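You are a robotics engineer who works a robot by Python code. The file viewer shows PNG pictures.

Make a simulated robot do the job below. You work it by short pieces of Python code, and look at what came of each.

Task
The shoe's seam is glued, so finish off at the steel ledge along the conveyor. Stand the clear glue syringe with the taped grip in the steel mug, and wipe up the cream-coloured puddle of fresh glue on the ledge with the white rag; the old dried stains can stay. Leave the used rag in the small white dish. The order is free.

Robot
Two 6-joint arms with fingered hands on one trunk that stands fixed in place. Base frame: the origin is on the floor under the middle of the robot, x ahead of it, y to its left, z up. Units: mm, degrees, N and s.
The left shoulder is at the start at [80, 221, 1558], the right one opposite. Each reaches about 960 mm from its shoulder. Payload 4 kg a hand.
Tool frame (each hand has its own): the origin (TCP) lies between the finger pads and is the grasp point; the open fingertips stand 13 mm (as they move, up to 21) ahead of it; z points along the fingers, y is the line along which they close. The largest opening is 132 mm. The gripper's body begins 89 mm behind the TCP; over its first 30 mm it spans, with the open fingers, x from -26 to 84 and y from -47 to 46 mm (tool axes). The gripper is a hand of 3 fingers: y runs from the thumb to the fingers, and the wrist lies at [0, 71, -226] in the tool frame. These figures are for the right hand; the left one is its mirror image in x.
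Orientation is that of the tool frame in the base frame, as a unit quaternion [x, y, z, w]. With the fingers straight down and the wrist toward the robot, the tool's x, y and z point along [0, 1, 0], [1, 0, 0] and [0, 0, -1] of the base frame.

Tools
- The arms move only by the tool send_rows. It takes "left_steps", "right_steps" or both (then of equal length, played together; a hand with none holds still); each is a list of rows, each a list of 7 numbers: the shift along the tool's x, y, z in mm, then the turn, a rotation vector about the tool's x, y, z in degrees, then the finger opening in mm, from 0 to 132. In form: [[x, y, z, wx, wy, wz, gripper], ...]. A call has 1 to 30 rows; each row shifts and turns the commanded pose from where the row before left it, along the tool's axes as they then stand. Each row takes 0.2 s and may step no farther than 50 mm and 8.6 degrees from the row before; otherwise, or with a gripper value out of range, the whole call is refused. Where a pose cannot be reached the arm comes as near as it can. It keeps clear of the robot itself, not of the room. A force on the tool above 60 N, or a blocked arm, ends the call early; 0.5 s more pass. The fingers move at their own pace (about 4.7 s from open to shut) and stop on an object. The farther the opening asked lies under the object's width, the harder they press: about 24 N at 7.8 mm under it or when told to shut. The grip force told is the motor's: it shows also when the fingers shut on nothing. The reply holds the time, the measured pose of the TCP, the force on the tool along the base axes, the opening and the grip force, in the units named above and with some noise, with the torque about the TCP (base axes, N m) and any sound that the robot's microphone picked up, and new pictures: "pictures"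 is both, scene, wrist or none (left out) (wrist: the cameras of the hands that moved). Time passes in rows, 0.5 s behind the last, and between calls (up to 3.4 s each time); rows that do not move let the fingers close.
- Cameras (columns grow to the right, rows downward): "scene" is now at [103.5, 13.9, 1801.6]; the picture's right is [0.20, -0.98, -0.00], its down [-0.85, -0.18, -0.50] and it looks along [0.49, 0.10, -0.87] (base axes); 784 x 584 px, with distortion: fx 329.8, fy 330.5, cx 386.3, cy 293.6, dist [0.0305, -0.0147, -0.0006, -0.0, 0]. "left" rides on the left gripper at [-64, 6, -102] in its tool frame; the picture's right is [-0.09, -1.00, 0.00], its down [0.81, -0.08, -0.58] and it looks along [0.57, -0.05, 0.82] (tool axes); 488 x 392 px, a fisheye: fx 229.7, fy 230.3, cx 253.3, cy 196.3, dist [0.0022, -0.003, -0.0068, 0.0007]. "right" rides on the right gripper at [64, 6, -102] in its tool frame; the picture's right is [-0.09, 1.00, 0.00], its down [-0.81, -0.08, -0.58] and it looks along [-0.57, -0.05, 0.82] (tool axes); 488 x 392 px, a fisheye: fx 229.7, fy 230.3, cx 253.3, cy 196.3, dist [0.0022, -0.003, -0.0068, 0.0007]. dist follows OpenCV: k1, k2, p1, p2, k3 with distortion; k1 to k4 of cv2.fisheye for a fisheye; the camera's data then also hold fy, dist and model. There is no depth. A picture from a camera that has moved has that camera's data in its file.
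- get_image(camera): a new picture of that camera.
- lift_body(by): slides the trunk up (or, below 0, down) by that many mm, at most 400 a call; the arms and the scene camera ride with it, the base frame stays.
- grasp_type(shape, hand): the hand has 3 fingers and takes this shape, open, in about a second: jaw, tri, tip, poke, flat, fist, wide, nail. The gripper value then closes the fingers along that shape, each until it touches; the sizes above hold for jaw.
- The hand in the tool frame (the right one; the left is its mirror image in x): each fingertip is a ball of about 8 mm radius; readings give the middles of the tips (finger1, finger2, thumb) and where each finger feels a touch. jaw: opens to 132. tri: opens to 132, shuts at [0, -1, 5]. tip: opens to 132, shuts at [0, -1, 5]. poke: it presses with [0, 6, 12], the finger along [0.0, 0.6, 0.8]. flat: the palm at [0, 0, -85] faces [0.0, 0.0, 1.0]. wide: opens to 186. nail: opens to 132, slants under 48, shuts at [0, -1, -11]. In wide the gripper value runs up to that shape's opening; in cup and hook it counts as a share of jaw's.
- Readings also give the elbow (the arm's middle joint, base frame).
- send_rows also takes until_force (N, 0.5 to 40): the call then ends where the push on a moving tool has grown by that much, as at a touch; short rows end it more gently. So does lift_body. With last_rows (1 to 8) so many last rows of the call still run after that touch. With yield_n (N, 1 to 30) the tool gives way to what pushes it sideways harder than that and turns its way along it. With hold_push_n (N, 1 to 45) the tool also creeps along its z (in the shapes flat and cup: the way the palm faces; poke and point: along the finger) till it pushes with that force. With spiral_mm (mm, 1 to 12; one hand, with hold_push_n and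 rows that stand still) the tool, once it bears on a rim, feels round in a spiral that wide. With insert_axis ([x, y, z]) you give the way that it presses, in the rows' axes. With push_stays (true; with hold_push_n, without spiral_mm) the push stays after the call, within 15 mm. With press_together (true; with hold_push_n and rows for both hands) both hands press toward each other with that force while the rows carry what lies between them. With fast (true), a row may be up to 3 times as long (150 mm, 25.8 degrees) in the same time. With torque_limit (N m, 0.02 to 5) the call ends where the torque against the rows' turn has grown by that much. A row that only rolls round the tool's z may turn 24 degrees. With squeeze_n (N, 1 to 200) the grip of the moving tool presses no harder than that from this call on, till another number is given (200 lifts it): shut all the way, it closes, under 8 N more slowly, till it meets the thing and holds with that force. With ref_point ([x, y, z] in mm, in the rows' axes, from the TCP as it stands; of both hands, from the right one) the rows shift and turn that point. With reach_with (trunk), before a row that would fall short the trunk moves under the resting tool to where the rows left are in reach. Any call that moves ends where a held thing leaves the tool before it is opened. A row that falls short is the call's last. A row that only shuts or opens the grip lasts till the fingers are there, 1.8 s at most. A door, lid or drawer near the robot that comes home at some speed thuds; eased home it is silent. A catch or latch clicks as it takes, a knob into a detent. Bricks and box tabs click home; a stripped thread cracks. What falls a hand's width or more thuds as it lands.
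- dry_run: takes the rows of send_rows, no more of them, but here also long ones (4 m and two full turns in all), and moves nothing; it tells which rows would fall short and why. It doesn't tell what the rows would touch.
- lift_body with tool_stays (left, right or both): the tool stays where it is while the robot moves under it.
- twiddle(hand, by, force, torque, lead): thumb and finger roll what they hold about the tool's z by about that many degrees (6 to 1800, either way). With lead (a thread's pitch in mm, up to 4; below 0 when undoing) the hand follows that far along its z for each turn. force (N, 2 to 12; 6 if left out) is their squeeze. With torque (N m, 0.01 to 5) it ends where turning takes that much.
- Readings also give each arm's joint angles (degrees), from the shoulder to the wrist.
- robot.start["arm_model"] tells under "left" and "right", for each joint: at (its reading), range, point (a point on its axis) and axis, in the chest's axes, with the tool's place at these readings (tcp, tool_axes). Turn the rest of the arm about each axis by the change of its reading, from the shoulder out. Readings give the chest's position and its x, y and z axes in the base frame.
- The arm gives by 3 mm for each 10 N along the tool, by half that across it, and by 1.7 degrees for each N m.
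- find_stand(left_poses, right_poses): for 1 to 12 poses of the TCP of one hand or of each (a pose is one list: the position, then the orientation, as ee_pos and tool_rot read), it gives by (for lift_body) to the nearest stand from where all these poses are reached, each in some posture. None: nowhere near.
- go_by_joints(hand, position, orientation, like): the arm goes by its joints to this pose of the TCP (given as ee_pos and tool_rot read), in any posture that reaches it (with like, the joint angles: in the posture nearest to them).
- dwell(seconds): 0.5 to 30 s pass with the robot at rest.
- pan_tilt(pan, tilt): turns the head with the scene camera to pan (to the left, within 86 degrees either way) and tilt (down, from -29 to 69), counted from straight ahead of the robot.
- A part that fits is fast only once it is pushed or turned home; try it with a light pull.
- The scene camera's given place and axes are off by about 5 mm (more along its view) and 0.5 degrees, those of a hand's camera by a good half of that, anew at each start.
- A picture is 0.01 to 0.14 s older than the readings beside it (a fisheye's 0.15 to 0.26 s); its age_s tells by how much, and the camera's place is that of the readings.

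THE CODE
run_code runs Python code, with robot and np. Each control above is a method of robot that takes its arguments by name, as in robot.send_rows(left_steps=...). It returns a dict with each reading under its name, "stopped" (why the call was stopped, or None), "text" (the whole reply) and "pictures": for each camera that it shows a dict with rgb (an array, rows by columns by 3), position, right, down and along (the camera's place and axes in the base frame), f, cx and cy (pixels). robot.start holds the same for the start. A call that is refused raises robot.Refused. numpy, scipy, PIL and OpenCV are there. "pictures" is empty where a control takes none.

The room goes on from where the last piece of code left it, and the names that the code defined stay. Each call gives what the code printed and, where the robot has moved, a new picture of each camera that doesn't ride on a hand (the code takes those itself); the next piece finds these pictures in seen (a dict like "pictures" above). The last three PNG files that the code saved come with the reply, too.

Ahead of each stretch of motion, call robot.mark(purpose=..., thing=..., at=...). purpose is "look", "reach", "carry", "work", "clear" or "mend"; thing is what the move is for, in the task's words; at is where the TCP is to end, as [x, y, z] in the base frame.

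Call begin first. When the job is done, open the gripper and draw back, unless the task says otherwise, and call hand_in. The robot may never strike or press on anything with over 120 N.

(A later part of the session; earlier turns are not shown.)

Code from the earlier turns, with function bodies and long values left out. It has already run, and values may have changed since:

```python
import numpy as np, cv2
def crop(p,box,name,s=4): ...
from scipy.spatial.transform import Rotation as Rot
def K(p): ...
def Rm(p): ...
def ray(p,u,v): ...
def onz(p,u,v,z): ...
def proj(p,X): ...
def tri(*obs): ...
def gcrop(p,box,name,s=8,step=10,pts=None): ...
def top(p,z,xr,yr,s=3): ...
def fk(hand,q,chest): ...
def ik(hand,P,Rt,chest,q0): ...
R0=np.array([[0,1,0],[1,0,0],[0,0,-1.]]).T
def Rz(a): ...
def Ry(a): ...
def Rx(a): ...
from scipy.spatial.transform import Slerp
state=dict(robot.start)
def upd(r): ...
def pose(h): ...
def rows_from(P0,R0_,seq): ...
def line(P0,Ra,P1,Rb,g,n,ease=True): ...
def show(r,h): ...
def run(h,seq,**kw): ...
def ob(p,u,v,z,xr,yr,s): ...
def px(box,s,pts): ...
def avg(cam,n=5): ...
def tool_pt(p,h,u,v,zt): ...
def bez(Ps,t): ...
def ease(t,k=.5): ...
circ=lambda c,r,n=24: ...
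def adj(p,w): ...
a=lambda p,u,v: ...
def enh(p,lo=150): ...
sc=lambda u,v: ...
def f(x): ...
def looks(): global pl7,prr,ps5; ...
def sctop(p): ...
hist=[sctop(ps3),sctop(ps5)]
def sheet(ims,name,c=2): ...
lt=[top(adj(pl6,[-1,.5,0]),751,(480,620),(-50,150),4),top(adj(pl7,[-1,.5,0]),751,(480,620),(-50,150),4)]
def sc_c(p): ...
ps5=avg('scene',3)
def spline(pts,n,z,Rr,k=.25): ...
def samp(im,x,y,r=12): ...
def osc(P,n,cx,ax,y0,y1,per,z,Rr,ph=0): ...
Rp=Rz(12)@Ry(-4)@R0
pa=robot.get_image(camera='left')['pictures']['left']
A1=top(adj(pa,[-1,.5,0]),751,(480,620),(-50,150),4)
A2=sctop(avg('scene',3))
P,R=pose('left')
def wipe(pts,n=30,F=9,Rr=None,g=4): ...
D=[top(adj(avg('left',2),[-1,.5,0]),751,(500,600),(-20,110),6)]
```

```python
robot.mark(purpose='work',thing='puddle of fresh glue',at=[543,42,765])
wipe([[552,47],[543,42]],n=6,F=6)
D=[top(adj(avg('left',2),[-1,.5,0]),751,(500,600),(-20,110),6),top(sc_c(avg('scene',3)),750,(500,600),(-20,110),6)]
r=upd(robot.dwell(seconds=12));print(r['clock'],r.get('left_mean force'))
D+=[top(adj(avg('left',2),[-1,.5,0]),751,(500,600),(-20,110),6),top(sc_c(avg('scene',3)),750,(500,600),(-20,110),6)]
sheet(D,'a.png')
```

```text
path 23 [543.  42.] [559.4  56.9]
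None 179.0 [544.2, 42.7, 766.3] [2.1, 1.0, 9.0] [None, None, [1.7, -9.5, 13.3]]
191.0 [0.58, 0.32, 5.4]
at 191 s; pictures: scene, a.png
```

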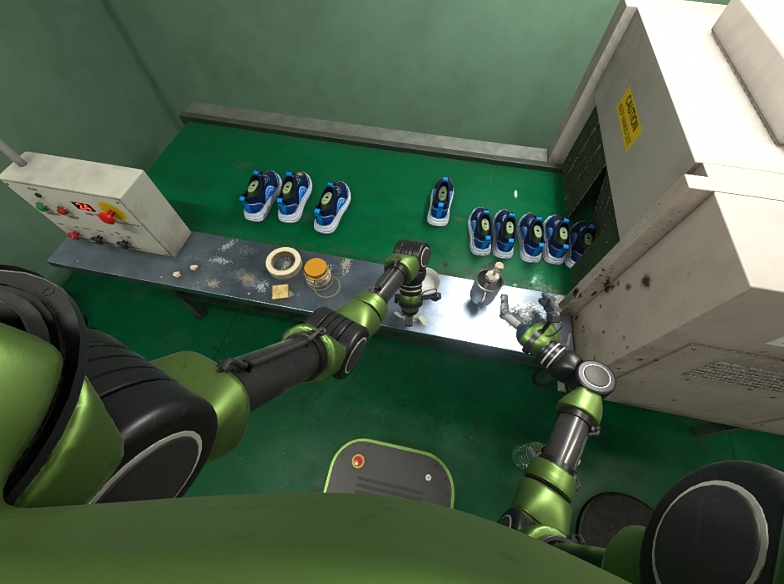

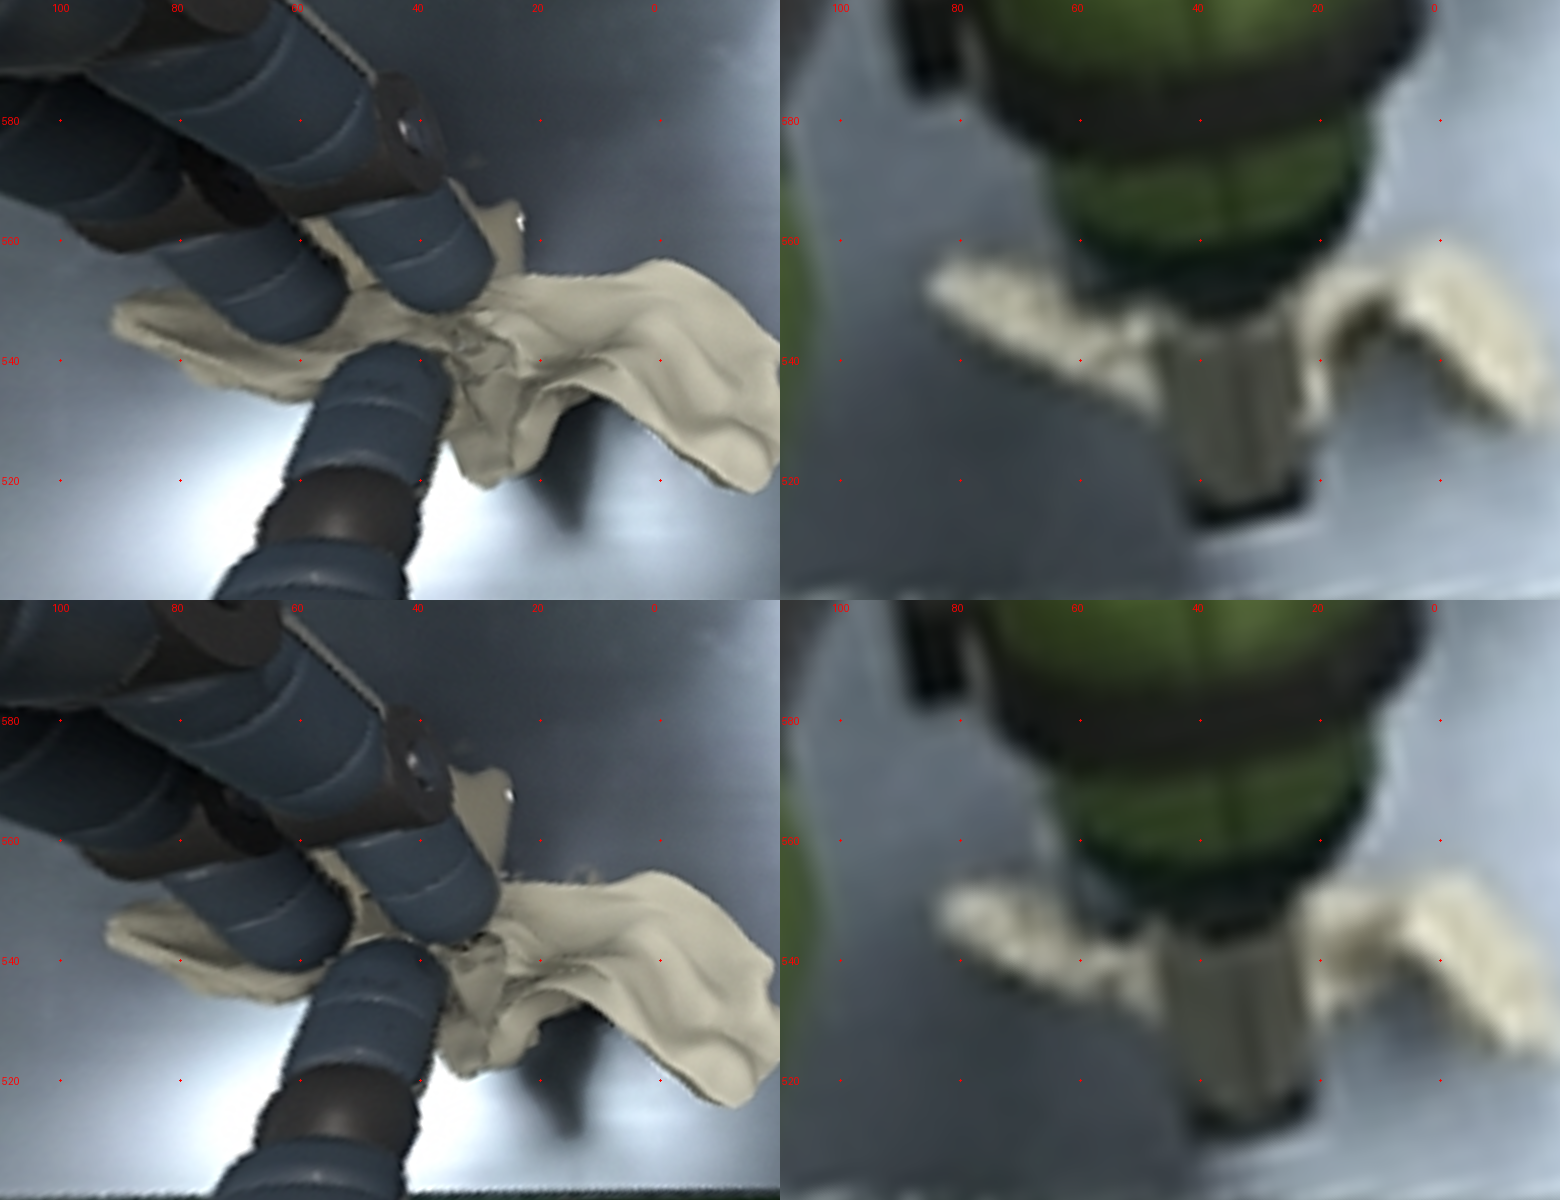

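```python
print(state['left_fingertips'],state['left_grip_width'],state['left_grip_force'],[l for l in r['text'].split('\n') if not l.startswith(('left_','right_'))])
robot.mark(purpose='work',thing='puddle of fresh glue',at=[560,130,765])
wipe([[556,32],[564,50],[562,90],[560,130]],n=24,F=6)
looks();hist.append(sctop(ps5));lt.append(top(adj(pl7,[-1,.5,0]),751,(480,620),(-50,150),4))
sheet([hist[-2],hist[-1],lt[-2],lt[-1]],'a.png')
for im in (hist[-2],hist[-1]): print([samp(im,*p,r=8) for p in ((550,42),(563,32),(560,50))])
print(state['left_fingertips'],state['left_grip_width'],state['left_grip_force'])
```

```text
[[-11.2, 5.1, 3.8], [11.6, 7.0, 4.4], [0.2, -8.6, 2.7]] 2.1 0.7 ['clock: 191.0', 'trunk travel left (down, up): [-675.0, 165.0]', 'chest position: [1.7, -0.6, 1423.8]', 'chest axes: [[1.0, 0.0, -0.0017], [0.0, 1.0, 0.0006], [0.0017, -0.0006, 1.0]]', 'head pan, tilt: [11.8, 59.9]']
path 117 [544.4  31.9] [564.5 130. ]
None 196.4 [559.6, 129.6, 764.2] [-0.5, -1.0, 6.4] [None, None, [-0.1, -8.2, 14.4]]
[array([155., 160., 151.]), array([158., 161., 156.]), array([153., 156., 146.])]
[array([157., 161., 151.]), array([158., 161., 156.]), array([157., 159., 148.])]
[[-11.7, 7.1, 5.2], [12.2, 6.9, 5.4], [0.2, -8.6, 2.7]] 1.8 0.7
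at 196 s; pictures: scene, l.png, r.png, a.png
```

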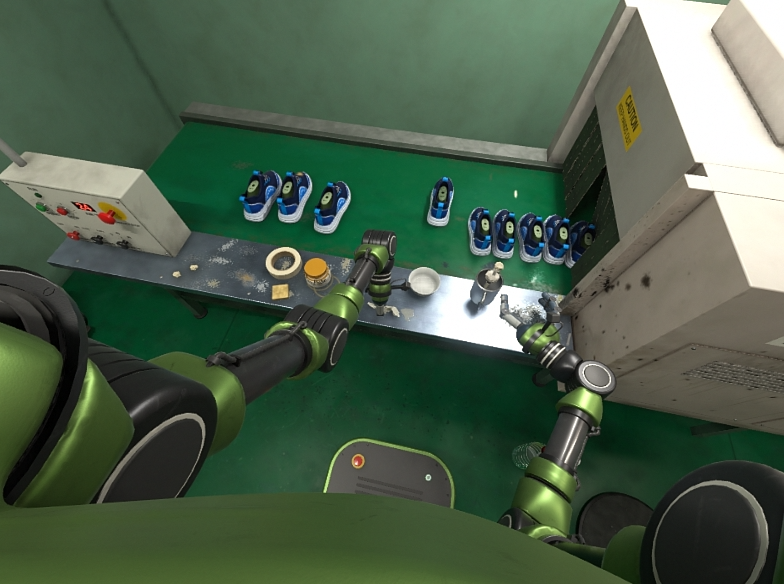

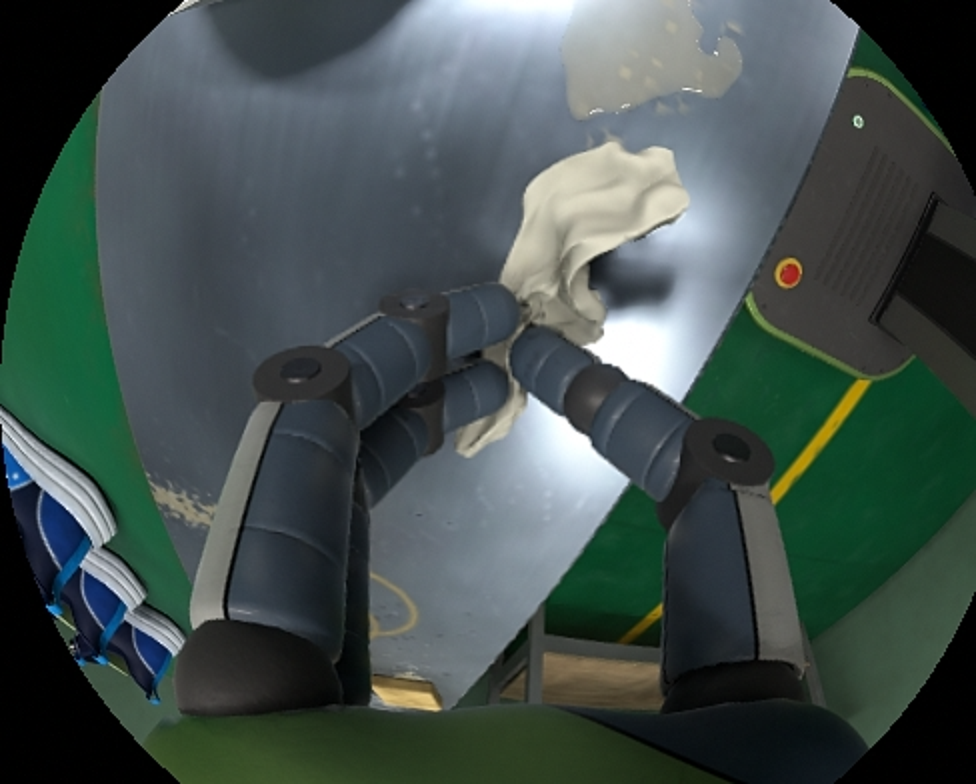

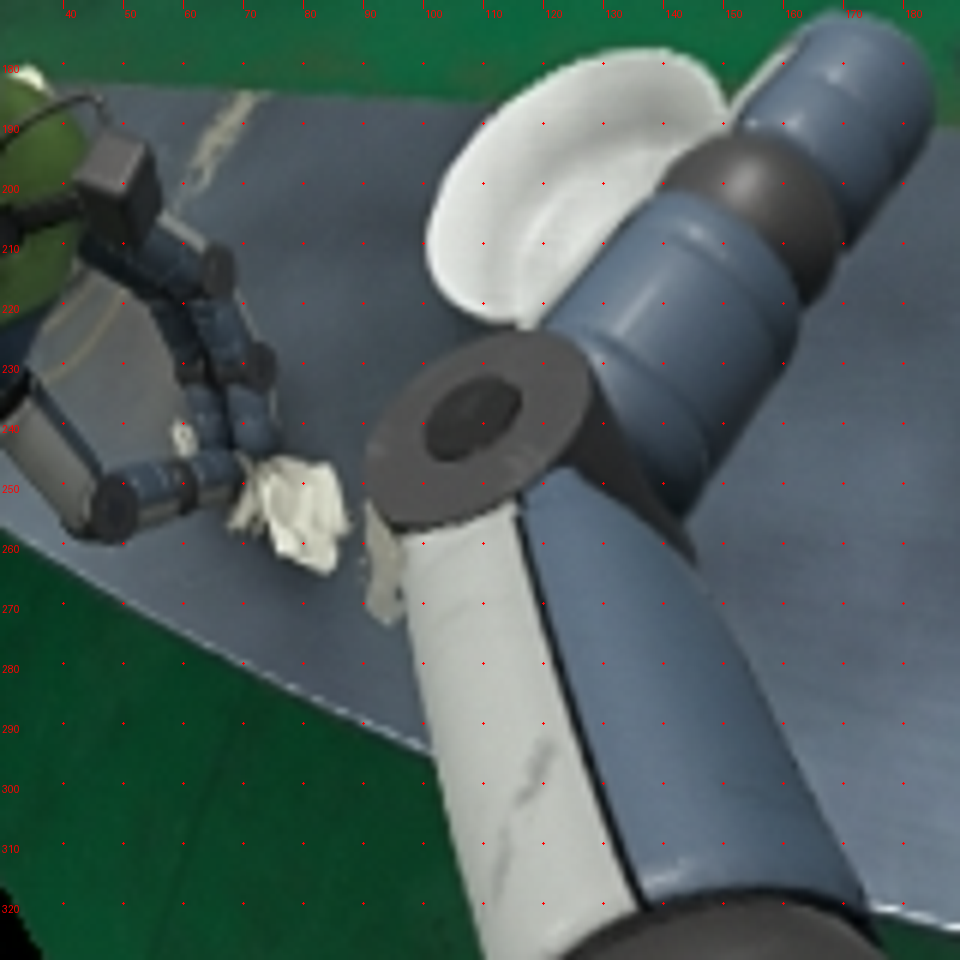

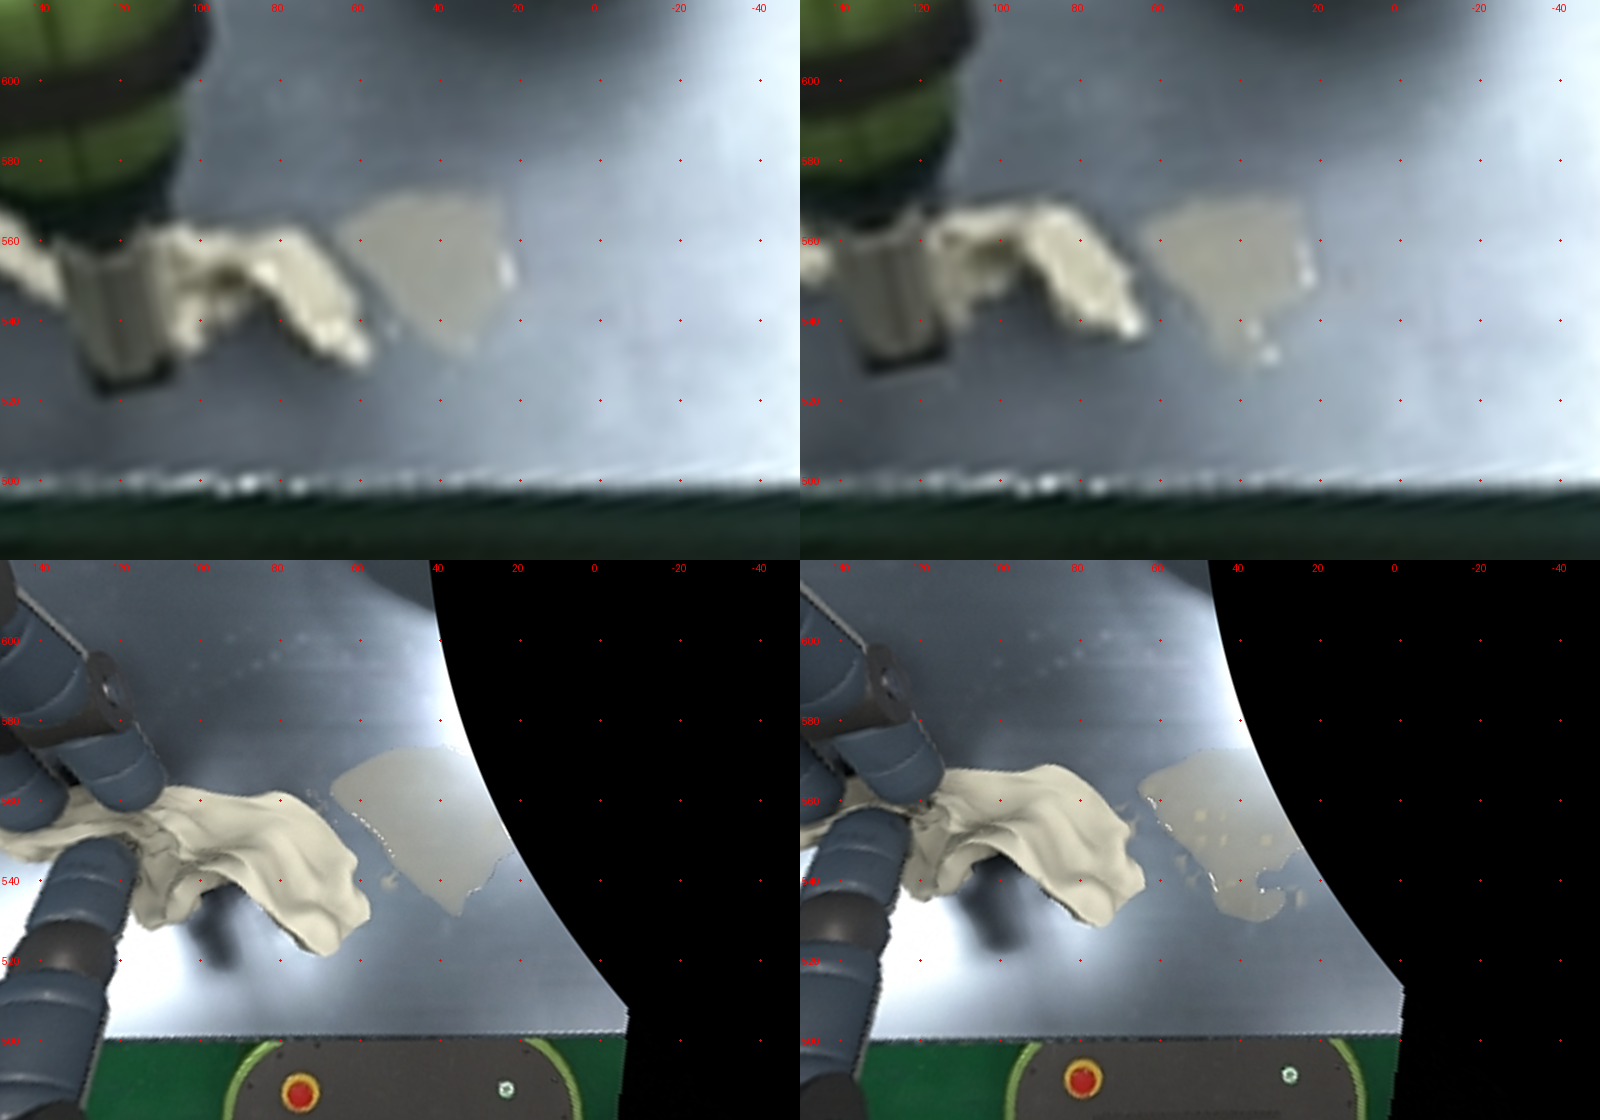

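```python
robot.mark(purpose='work',thing='puddle of fresh glue',at=[563,94,770])
P,R=pose('left')
A=np.array([563,94,P[2]+1.5])
r=run('left',line(P,R,A,Rp,4,5)+[(A+[0,0,4],Rp,4)])
def both(): return [top(adj(avg('left',2),[-1,.5,0]),751,(500,600),(0,130),6),top(sc_c(avg('scene',3)),750,(500,600),(0,130),6)]
D=both()
for i in range(2):
    r=upd(robot.dwell(seconds=10));print(r['clock'],r.get('left_mean force'),r['left_grip_force'],r['left_grip_width'])
    D+=both()
sheet(D,'a.png')
```

```text
stopped None t 198.2
  left_ee_pos [563.1, 95.8, 768.2]
  left_tool_rot [0.628, 0.777, 0.029, 0.021]
  left_ft_force [0.4, 0.3, -0.2]
  left_ft_torque [0.0, 0.02, -0.03]
  left_grip_width 4.3
  left_grip_force 0.1
  left_shape jaw
  left_fingertips [[-11.1, 7.8, 5.4], [12.1, 8.9, 5.0], [-0.4, -9.7, 4.4]]
  left_joint angles [-12.1, 30.6, 0.0, 45.4, 14.4, -108.8, 24.7]
  left_elbow [296.9, 173.5, 1115.8]
  left joints allow a turn about the tool's z of [200.0, -140.0]
  chest [3.9, 0.1, 1421.8]
["left joints allow a turn about the tool's z of: [200.0, -140.0]"]
208.2 [0.03, -0.05, -0.04] 0.1 5.5
218.2 [-0.03, 0.01, -0.02] 0.0 5.5
at 218 s; pictures: scene, a.png
```

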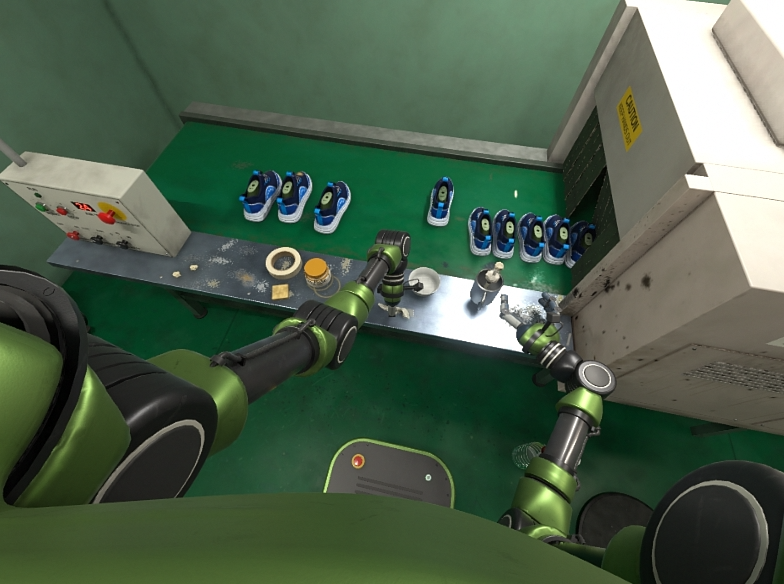

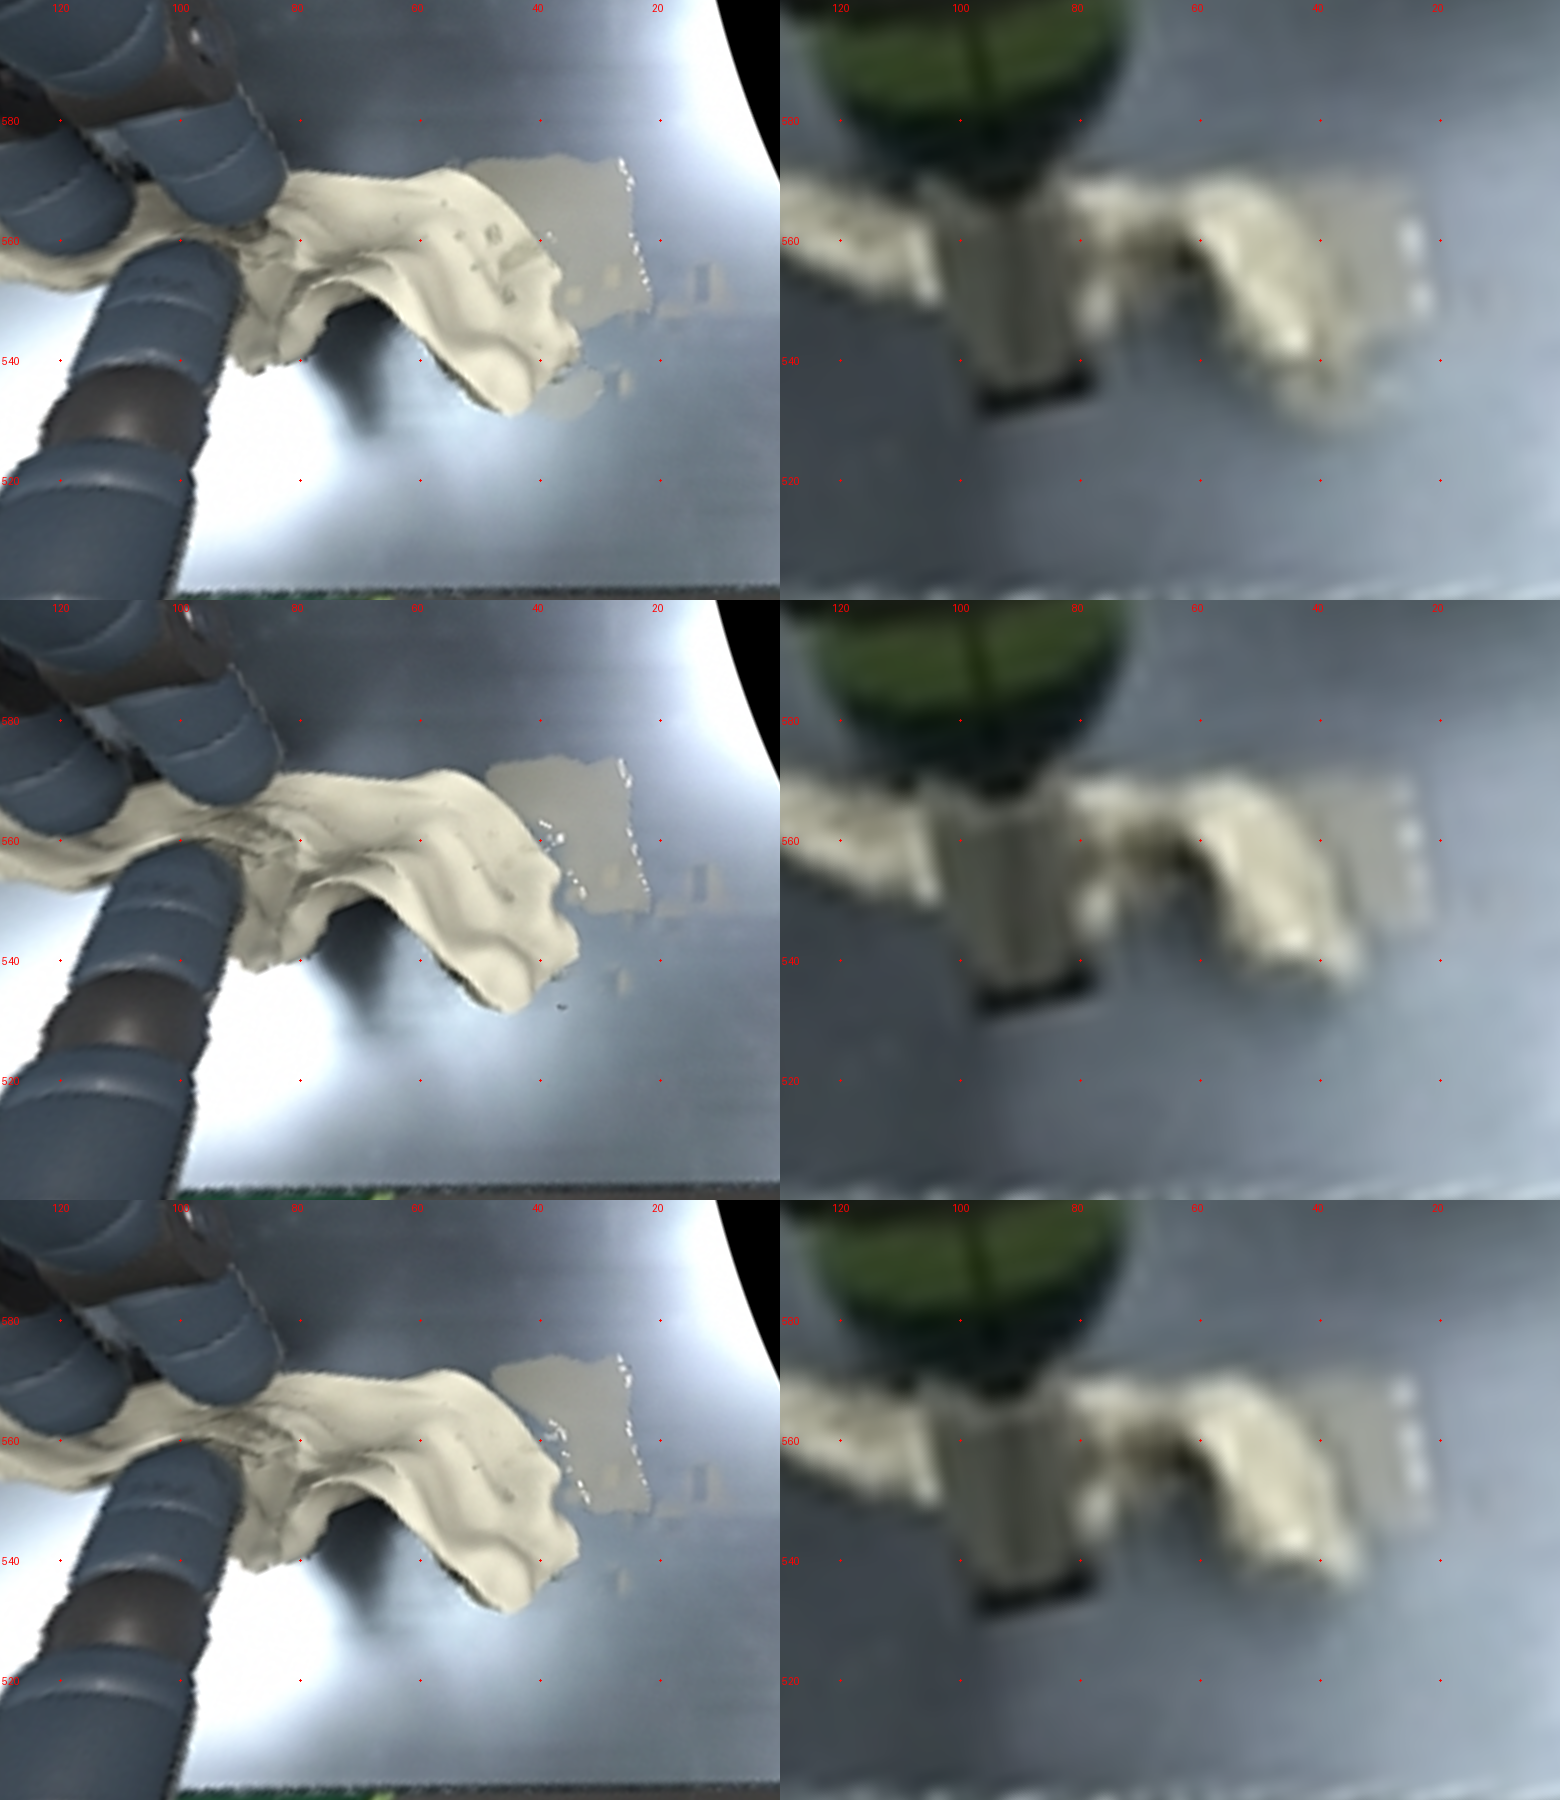

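```python
robot.mark(purpose='work',thing='puddle of fresh glue',at=[571,78,768])
P,R=pose('left')
A=np.array([571,78,766.3])
r=run('left',[([P[0],P[1],766.3],Rp,4)]+line([P[0],P[1],766.3],Rp,A,Rp,4,4)+[(A+[0,0,2],Rp,4)])
D=both()
for i in range(2):
    r=upd(robot.dwell(seconds=6));print(r['clock'],r.get('left_mean force'),r['left_grip_force'],r['left_grip_width'])
    D+=both()
sheet(D,'a.png')
```

```text
stopped None t 219.8
  left_ee_pos [570.5, 77.3, 766.9]
  left_tool_rot [0.629, 0.777, 0.026, 0.023]
  left_ft_force [-0.3, -0.1, -0.4]
  left_ft_torque [0.02, 0.0, 0.03]
  left_grip_width 3.2
  left_grip_force 0.0
  left_shape jaw
  left_fingertips [[-12.2, 9.8, 5.4], [12.4, 10.1, 6.5], [-0.4, -11.1, 4.8]]
  left_joint angles [-13.6, 33.7, 0.0, 39.8, 15.5, -105.9, 25.4]
  left_elbow [315.0, 165.2, 1132.1]
  left joints allow a turn about the tool's z of [200.0, -140.0]
  chest [4.1, 0.0, 1421.8]
["left joints allow a turn about the tool's z of: [200.0, -140.0]"]
225.8 [0.01, 0.0, -0.01] 0.0 2.8
231.8 [-0.05, -0.03, 0.01] 0.1 2.8
at 232 s; pictures: scene, a.png
```

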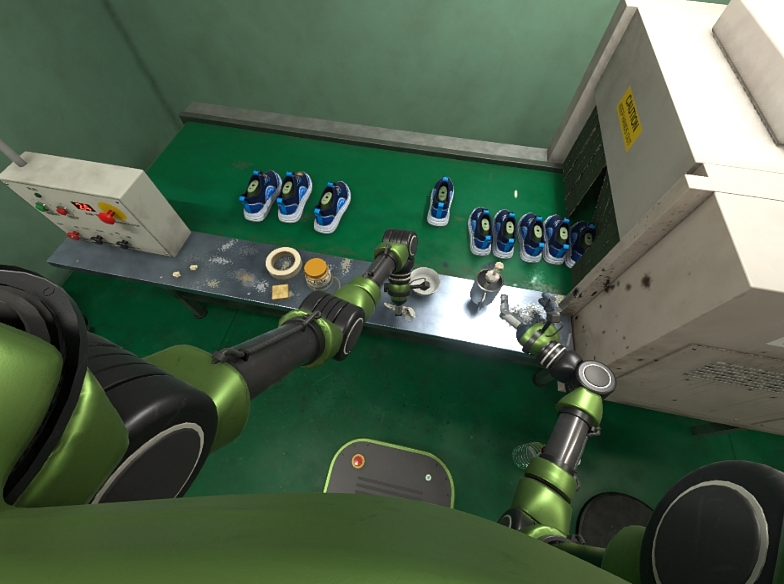

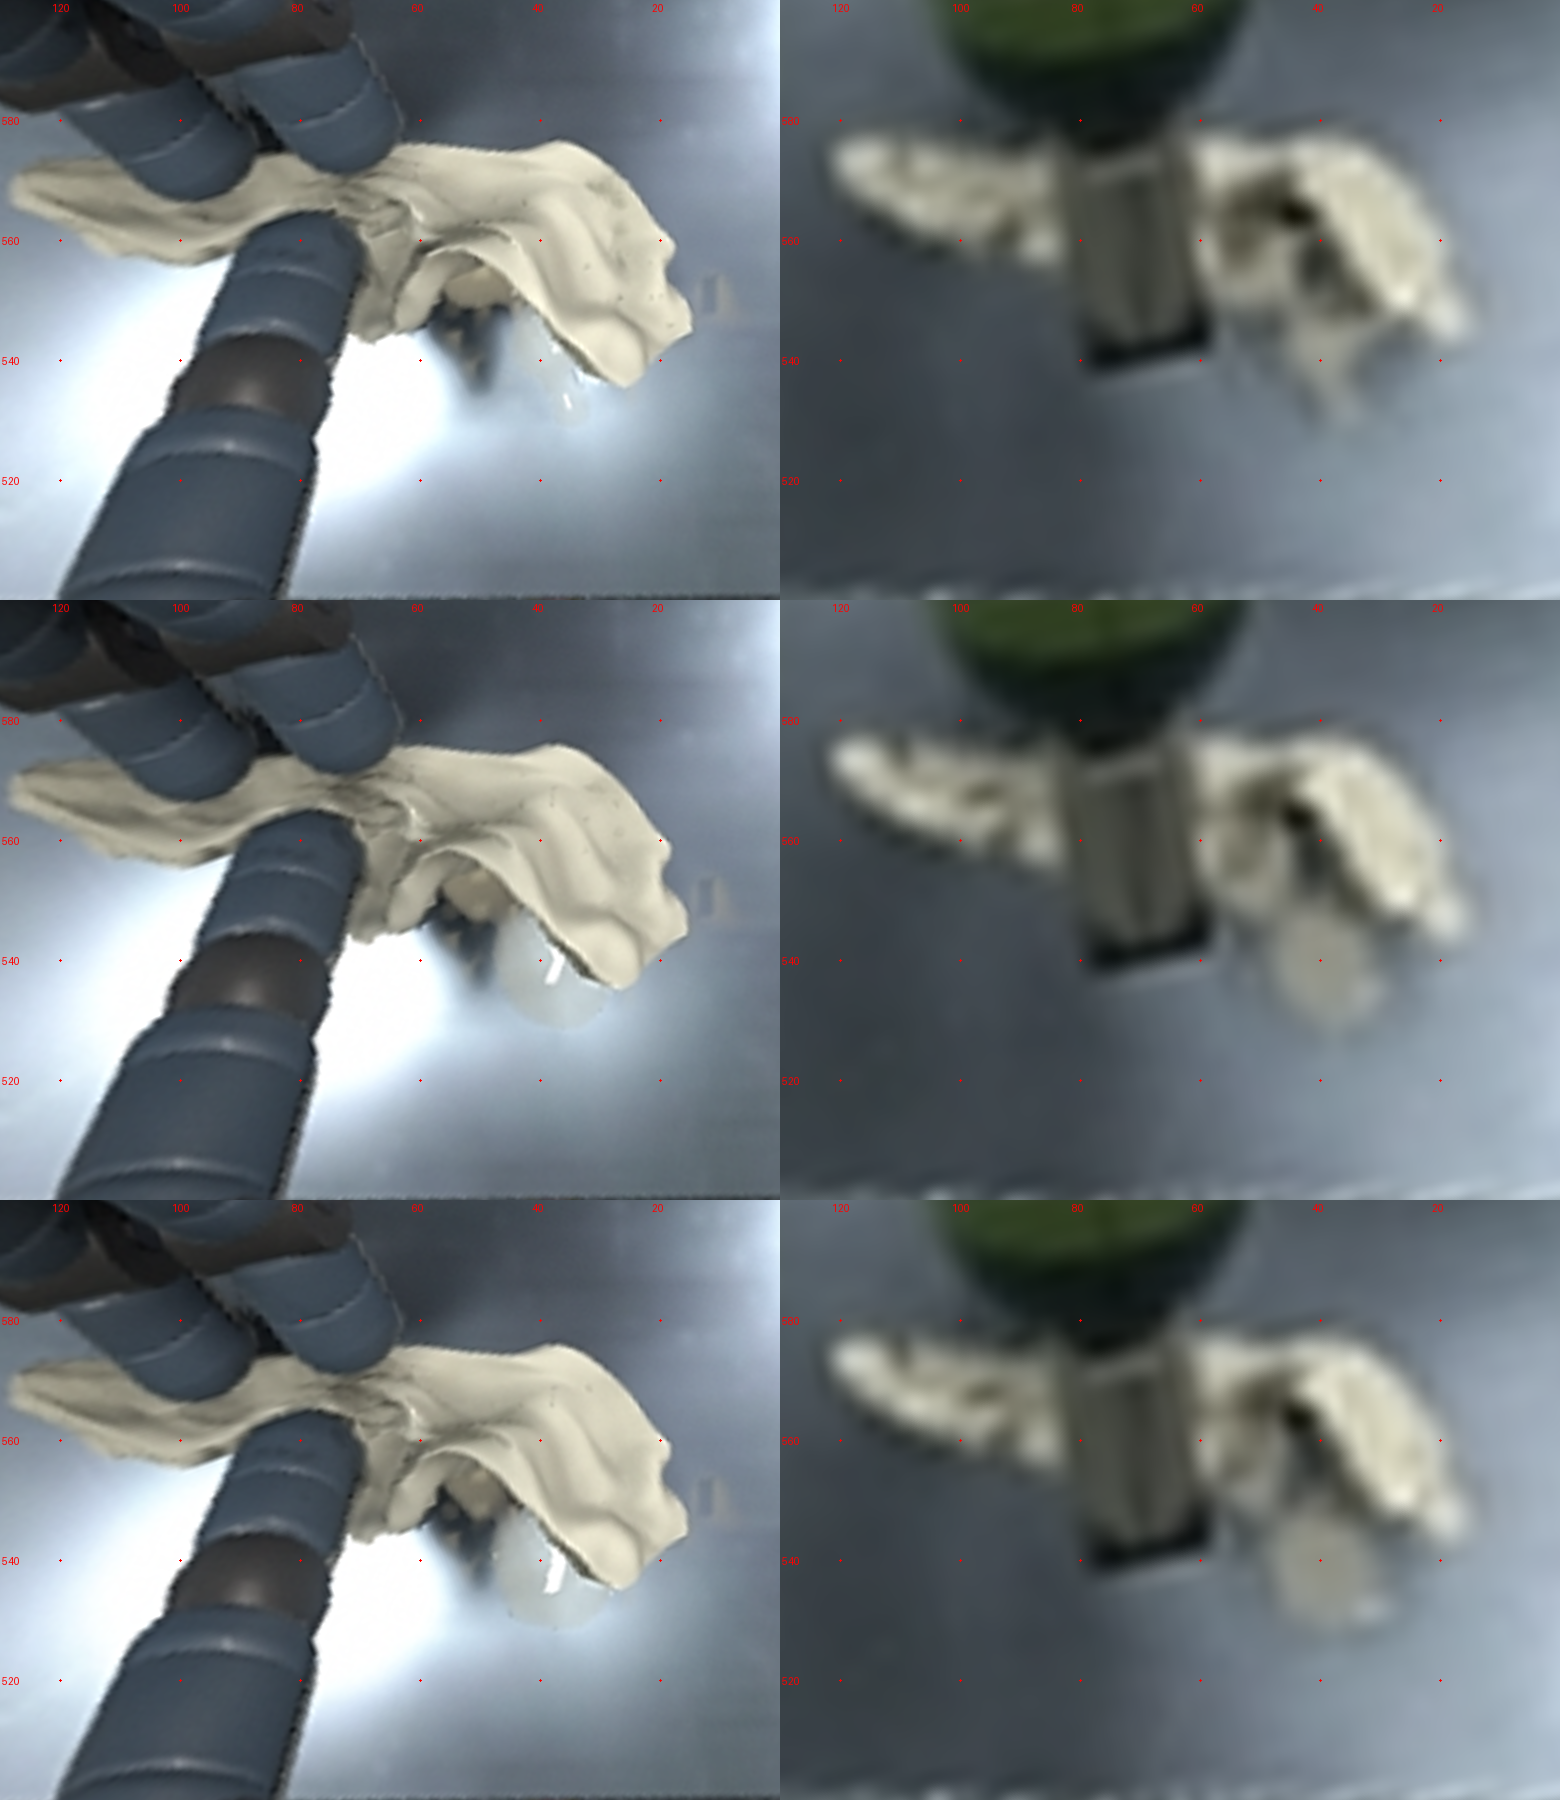

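```python
robot.mark(purpose='work',thing='puddle of fresh glue',at=[560,135,766])
def rub(xs,ys,F=4,g=4,Rr=None,**kw):
    P,R=pose('left');z=min(P[2],765.5)
    seq=[(np.array([x,y,z]),Rp if Rr is None else Rr,g) for x,y in zip(xs,ys)]
    rows=rows_from(P,R,seq);t=robot.dry_run(left_steps=rows)['text']
    assert 'fall short' not in t,t
    r=upd(robot.send_rows(left_steps=rows,hold_push_n=F,**kw));print(r['stopped'],r['clock'],r['left_ee_pos'],r['left_ft_force'],r.get('left_touch'));return r
i=np.arange(1,31)
ys=60+30*np.cos(2*np.pi*i/6)
rub(np.linspace(568,543,30),ys)
pa=top(adj(avg('left',2),[-1,.5,0]),751,(480,620),(-50,150),4)
rub(np.linspace(544,568,30),ys)
pb=top(adj(avg('left',2),[-1,.5,0]),751,(480,620),(-50,150),4)
rub(np.r_[np.linspace(567,546,24),550,555,558,560],np.r_[ys[:23],95,112,125,132,135])
looks();hist.append(sctop(ps5));lt.append(top(adj(pl7,[-1,.5,0]),751,(480,620),(-50,150),4))
sheet([pa,pb,hist[-2],hist[-1]],'a.png')
for im in (hist[-2],hist[-1]): print([samp(im,*p,r=8) for p in ((550,42),(563,32),(560,50))])
```

```text
None 238.5 [543.3, 89.5, 765.8] [0.5, -1.8, 3.8] None
None 245.1 [567.4, 90.2, 766.0] [0.3, -1.9, 2.4] None
None 251.2 [560.1, 135.3, 767.6] [-0.8, -1.7, 3.7] None
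[array([157., 161., 151.]), array([158., 161., 156.]), array([157., 159., 148.])]
[array([155., 159., 149.]), array([157., 161., 155.]), array([154., 156., 145.])]
at 251 s; pictures: scene, l.png, r.png, a.png
```

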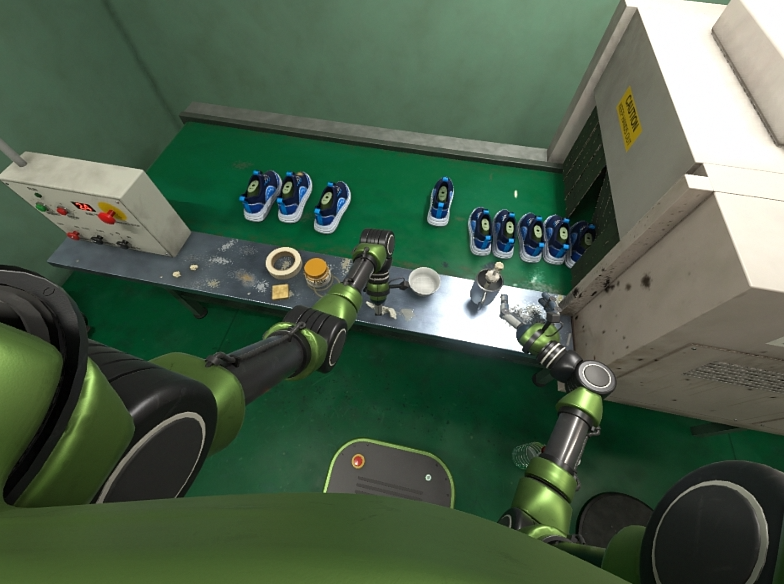

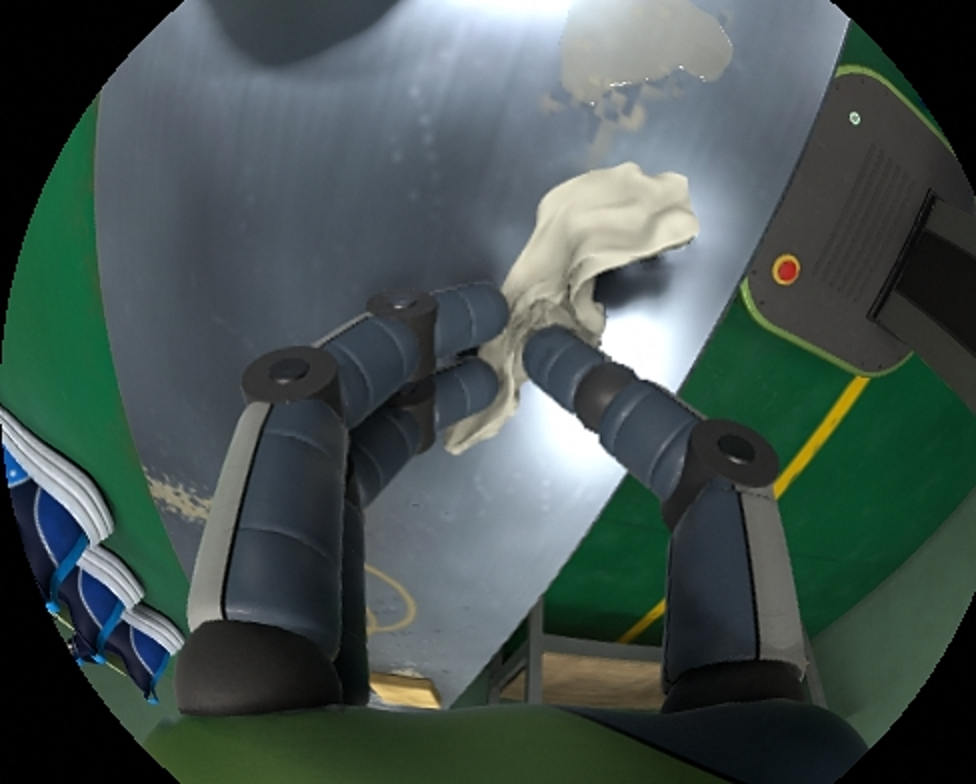

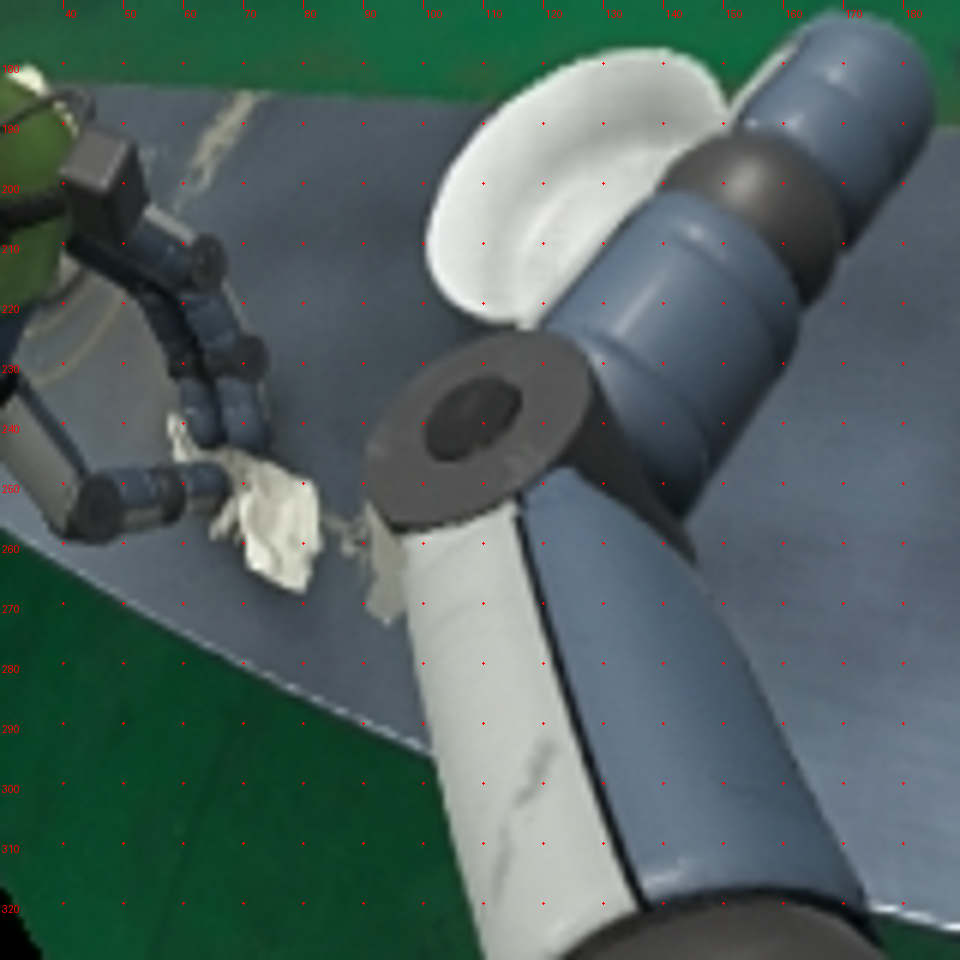

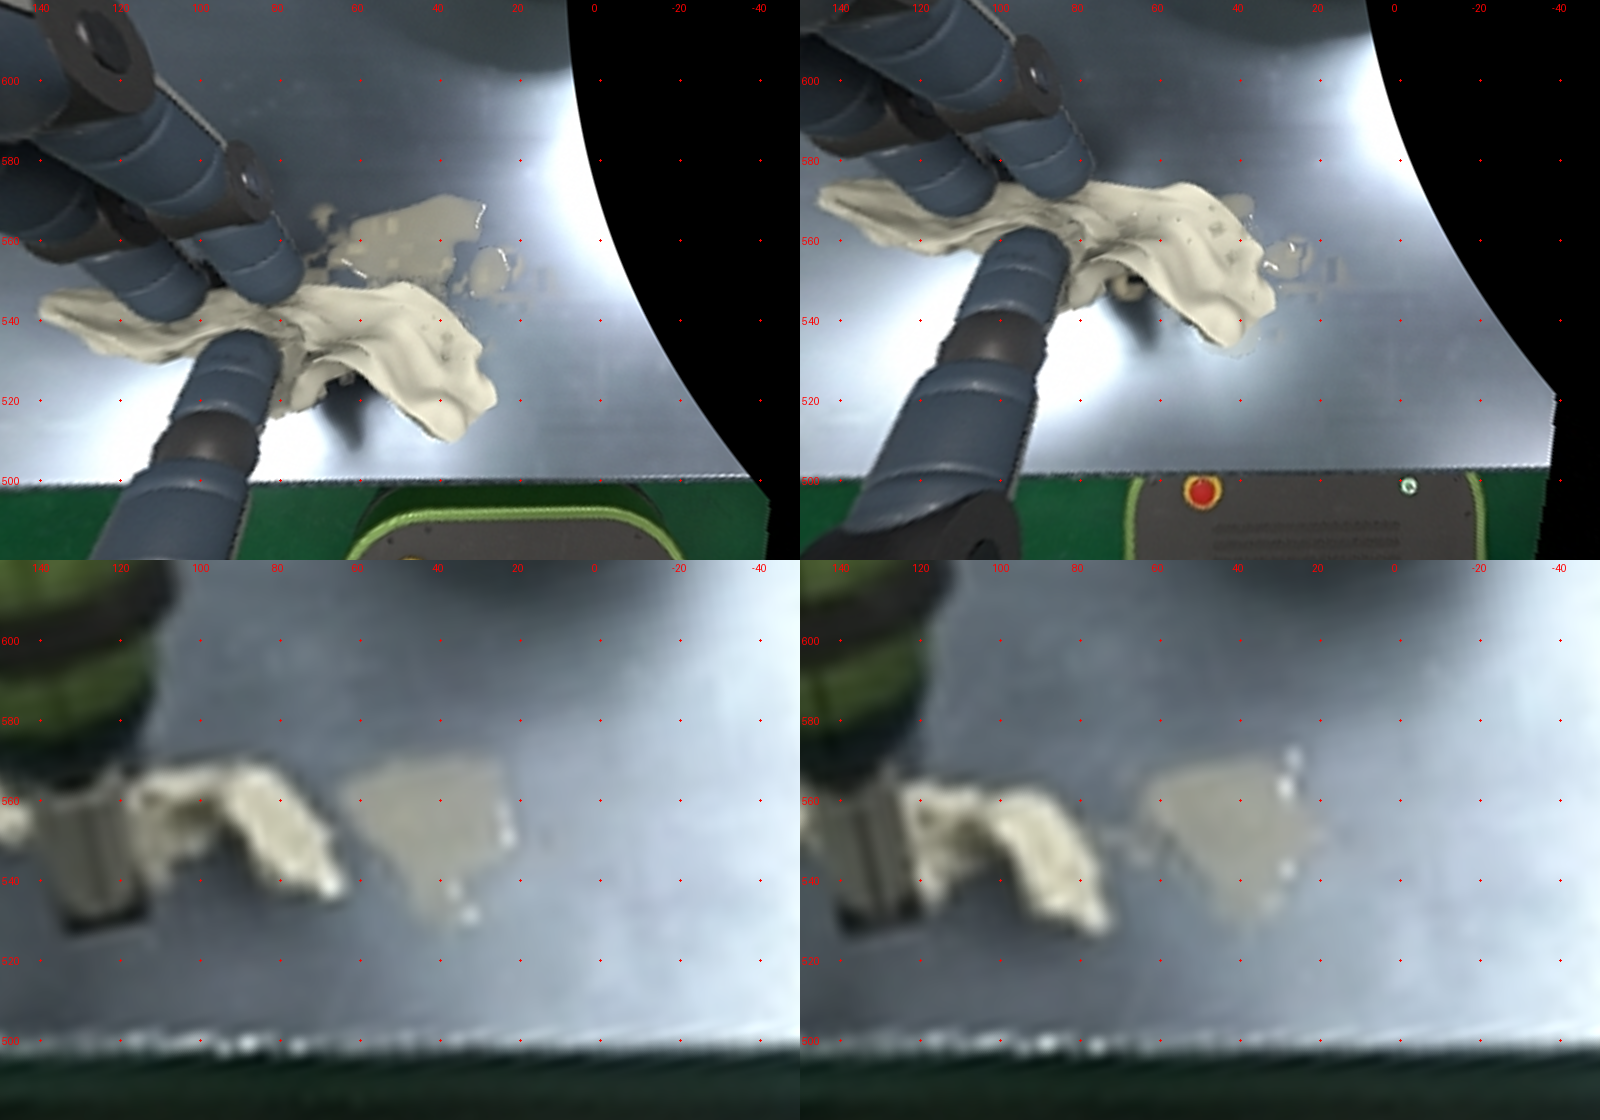

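```python
robot.mark(purpose='mend',thing='white rag',at=[546,100,766])
pq=adj(avg('left',2),[-1,.5,0]);T0=top(pq,762,(500,600),(50,190),6)
Rp=Rz(-6)@Ry(-4)@R0
P,R=pose('left')
B=np.array([P[0]-15,P[1]-35,770])
sl=Slerp([0,1],Rot.from_matrix([R,Rp]));n=7
seq=[(P+[0,0,3],R,12)]+[(bez([P+[0,0,3],P+[0,0,26],B+[0,0,26],B],ease(i/n,.3)),sl(i/n).as_matrix(),12 if i<3 else 0) for i in range(1,n+1)]
r=run('left',seq,squeeze_n=8)
if r is not None:
    P,R=pose('left')
    r=run('left',line(P,R,[B[0],B[1],762],Rp,0,3,ease=False),until_force=3)
pa=adj(avg('left',2),[-1,.5,0]);crop(pa,(0,0,488,392),'l.png',2)
sheet([T0,top(pa,753,(500,600),(50,190),6)],'a.png')
gcrop(avg('right',3),(40,220,110,290),'r.png',14)
```

```text
NOT RUN: left hand would fall short: row 4 (row 4: joint 5 at its end (1 is at the shoulder); short by 5.0 mm and 1.0 degrees; another posture of the arm reaches the last pose; with reach_with the robot looks for a place from which the rows are in reach)
left fingertips at the last pose, as now bent (base frame): [[553.0, 88.0, 763.0], [556.0, 112.0, 762.0], [533.0, 102.0, 761.0]]
at 251 s; pictures: scene, l.png, a.png, r.png
```

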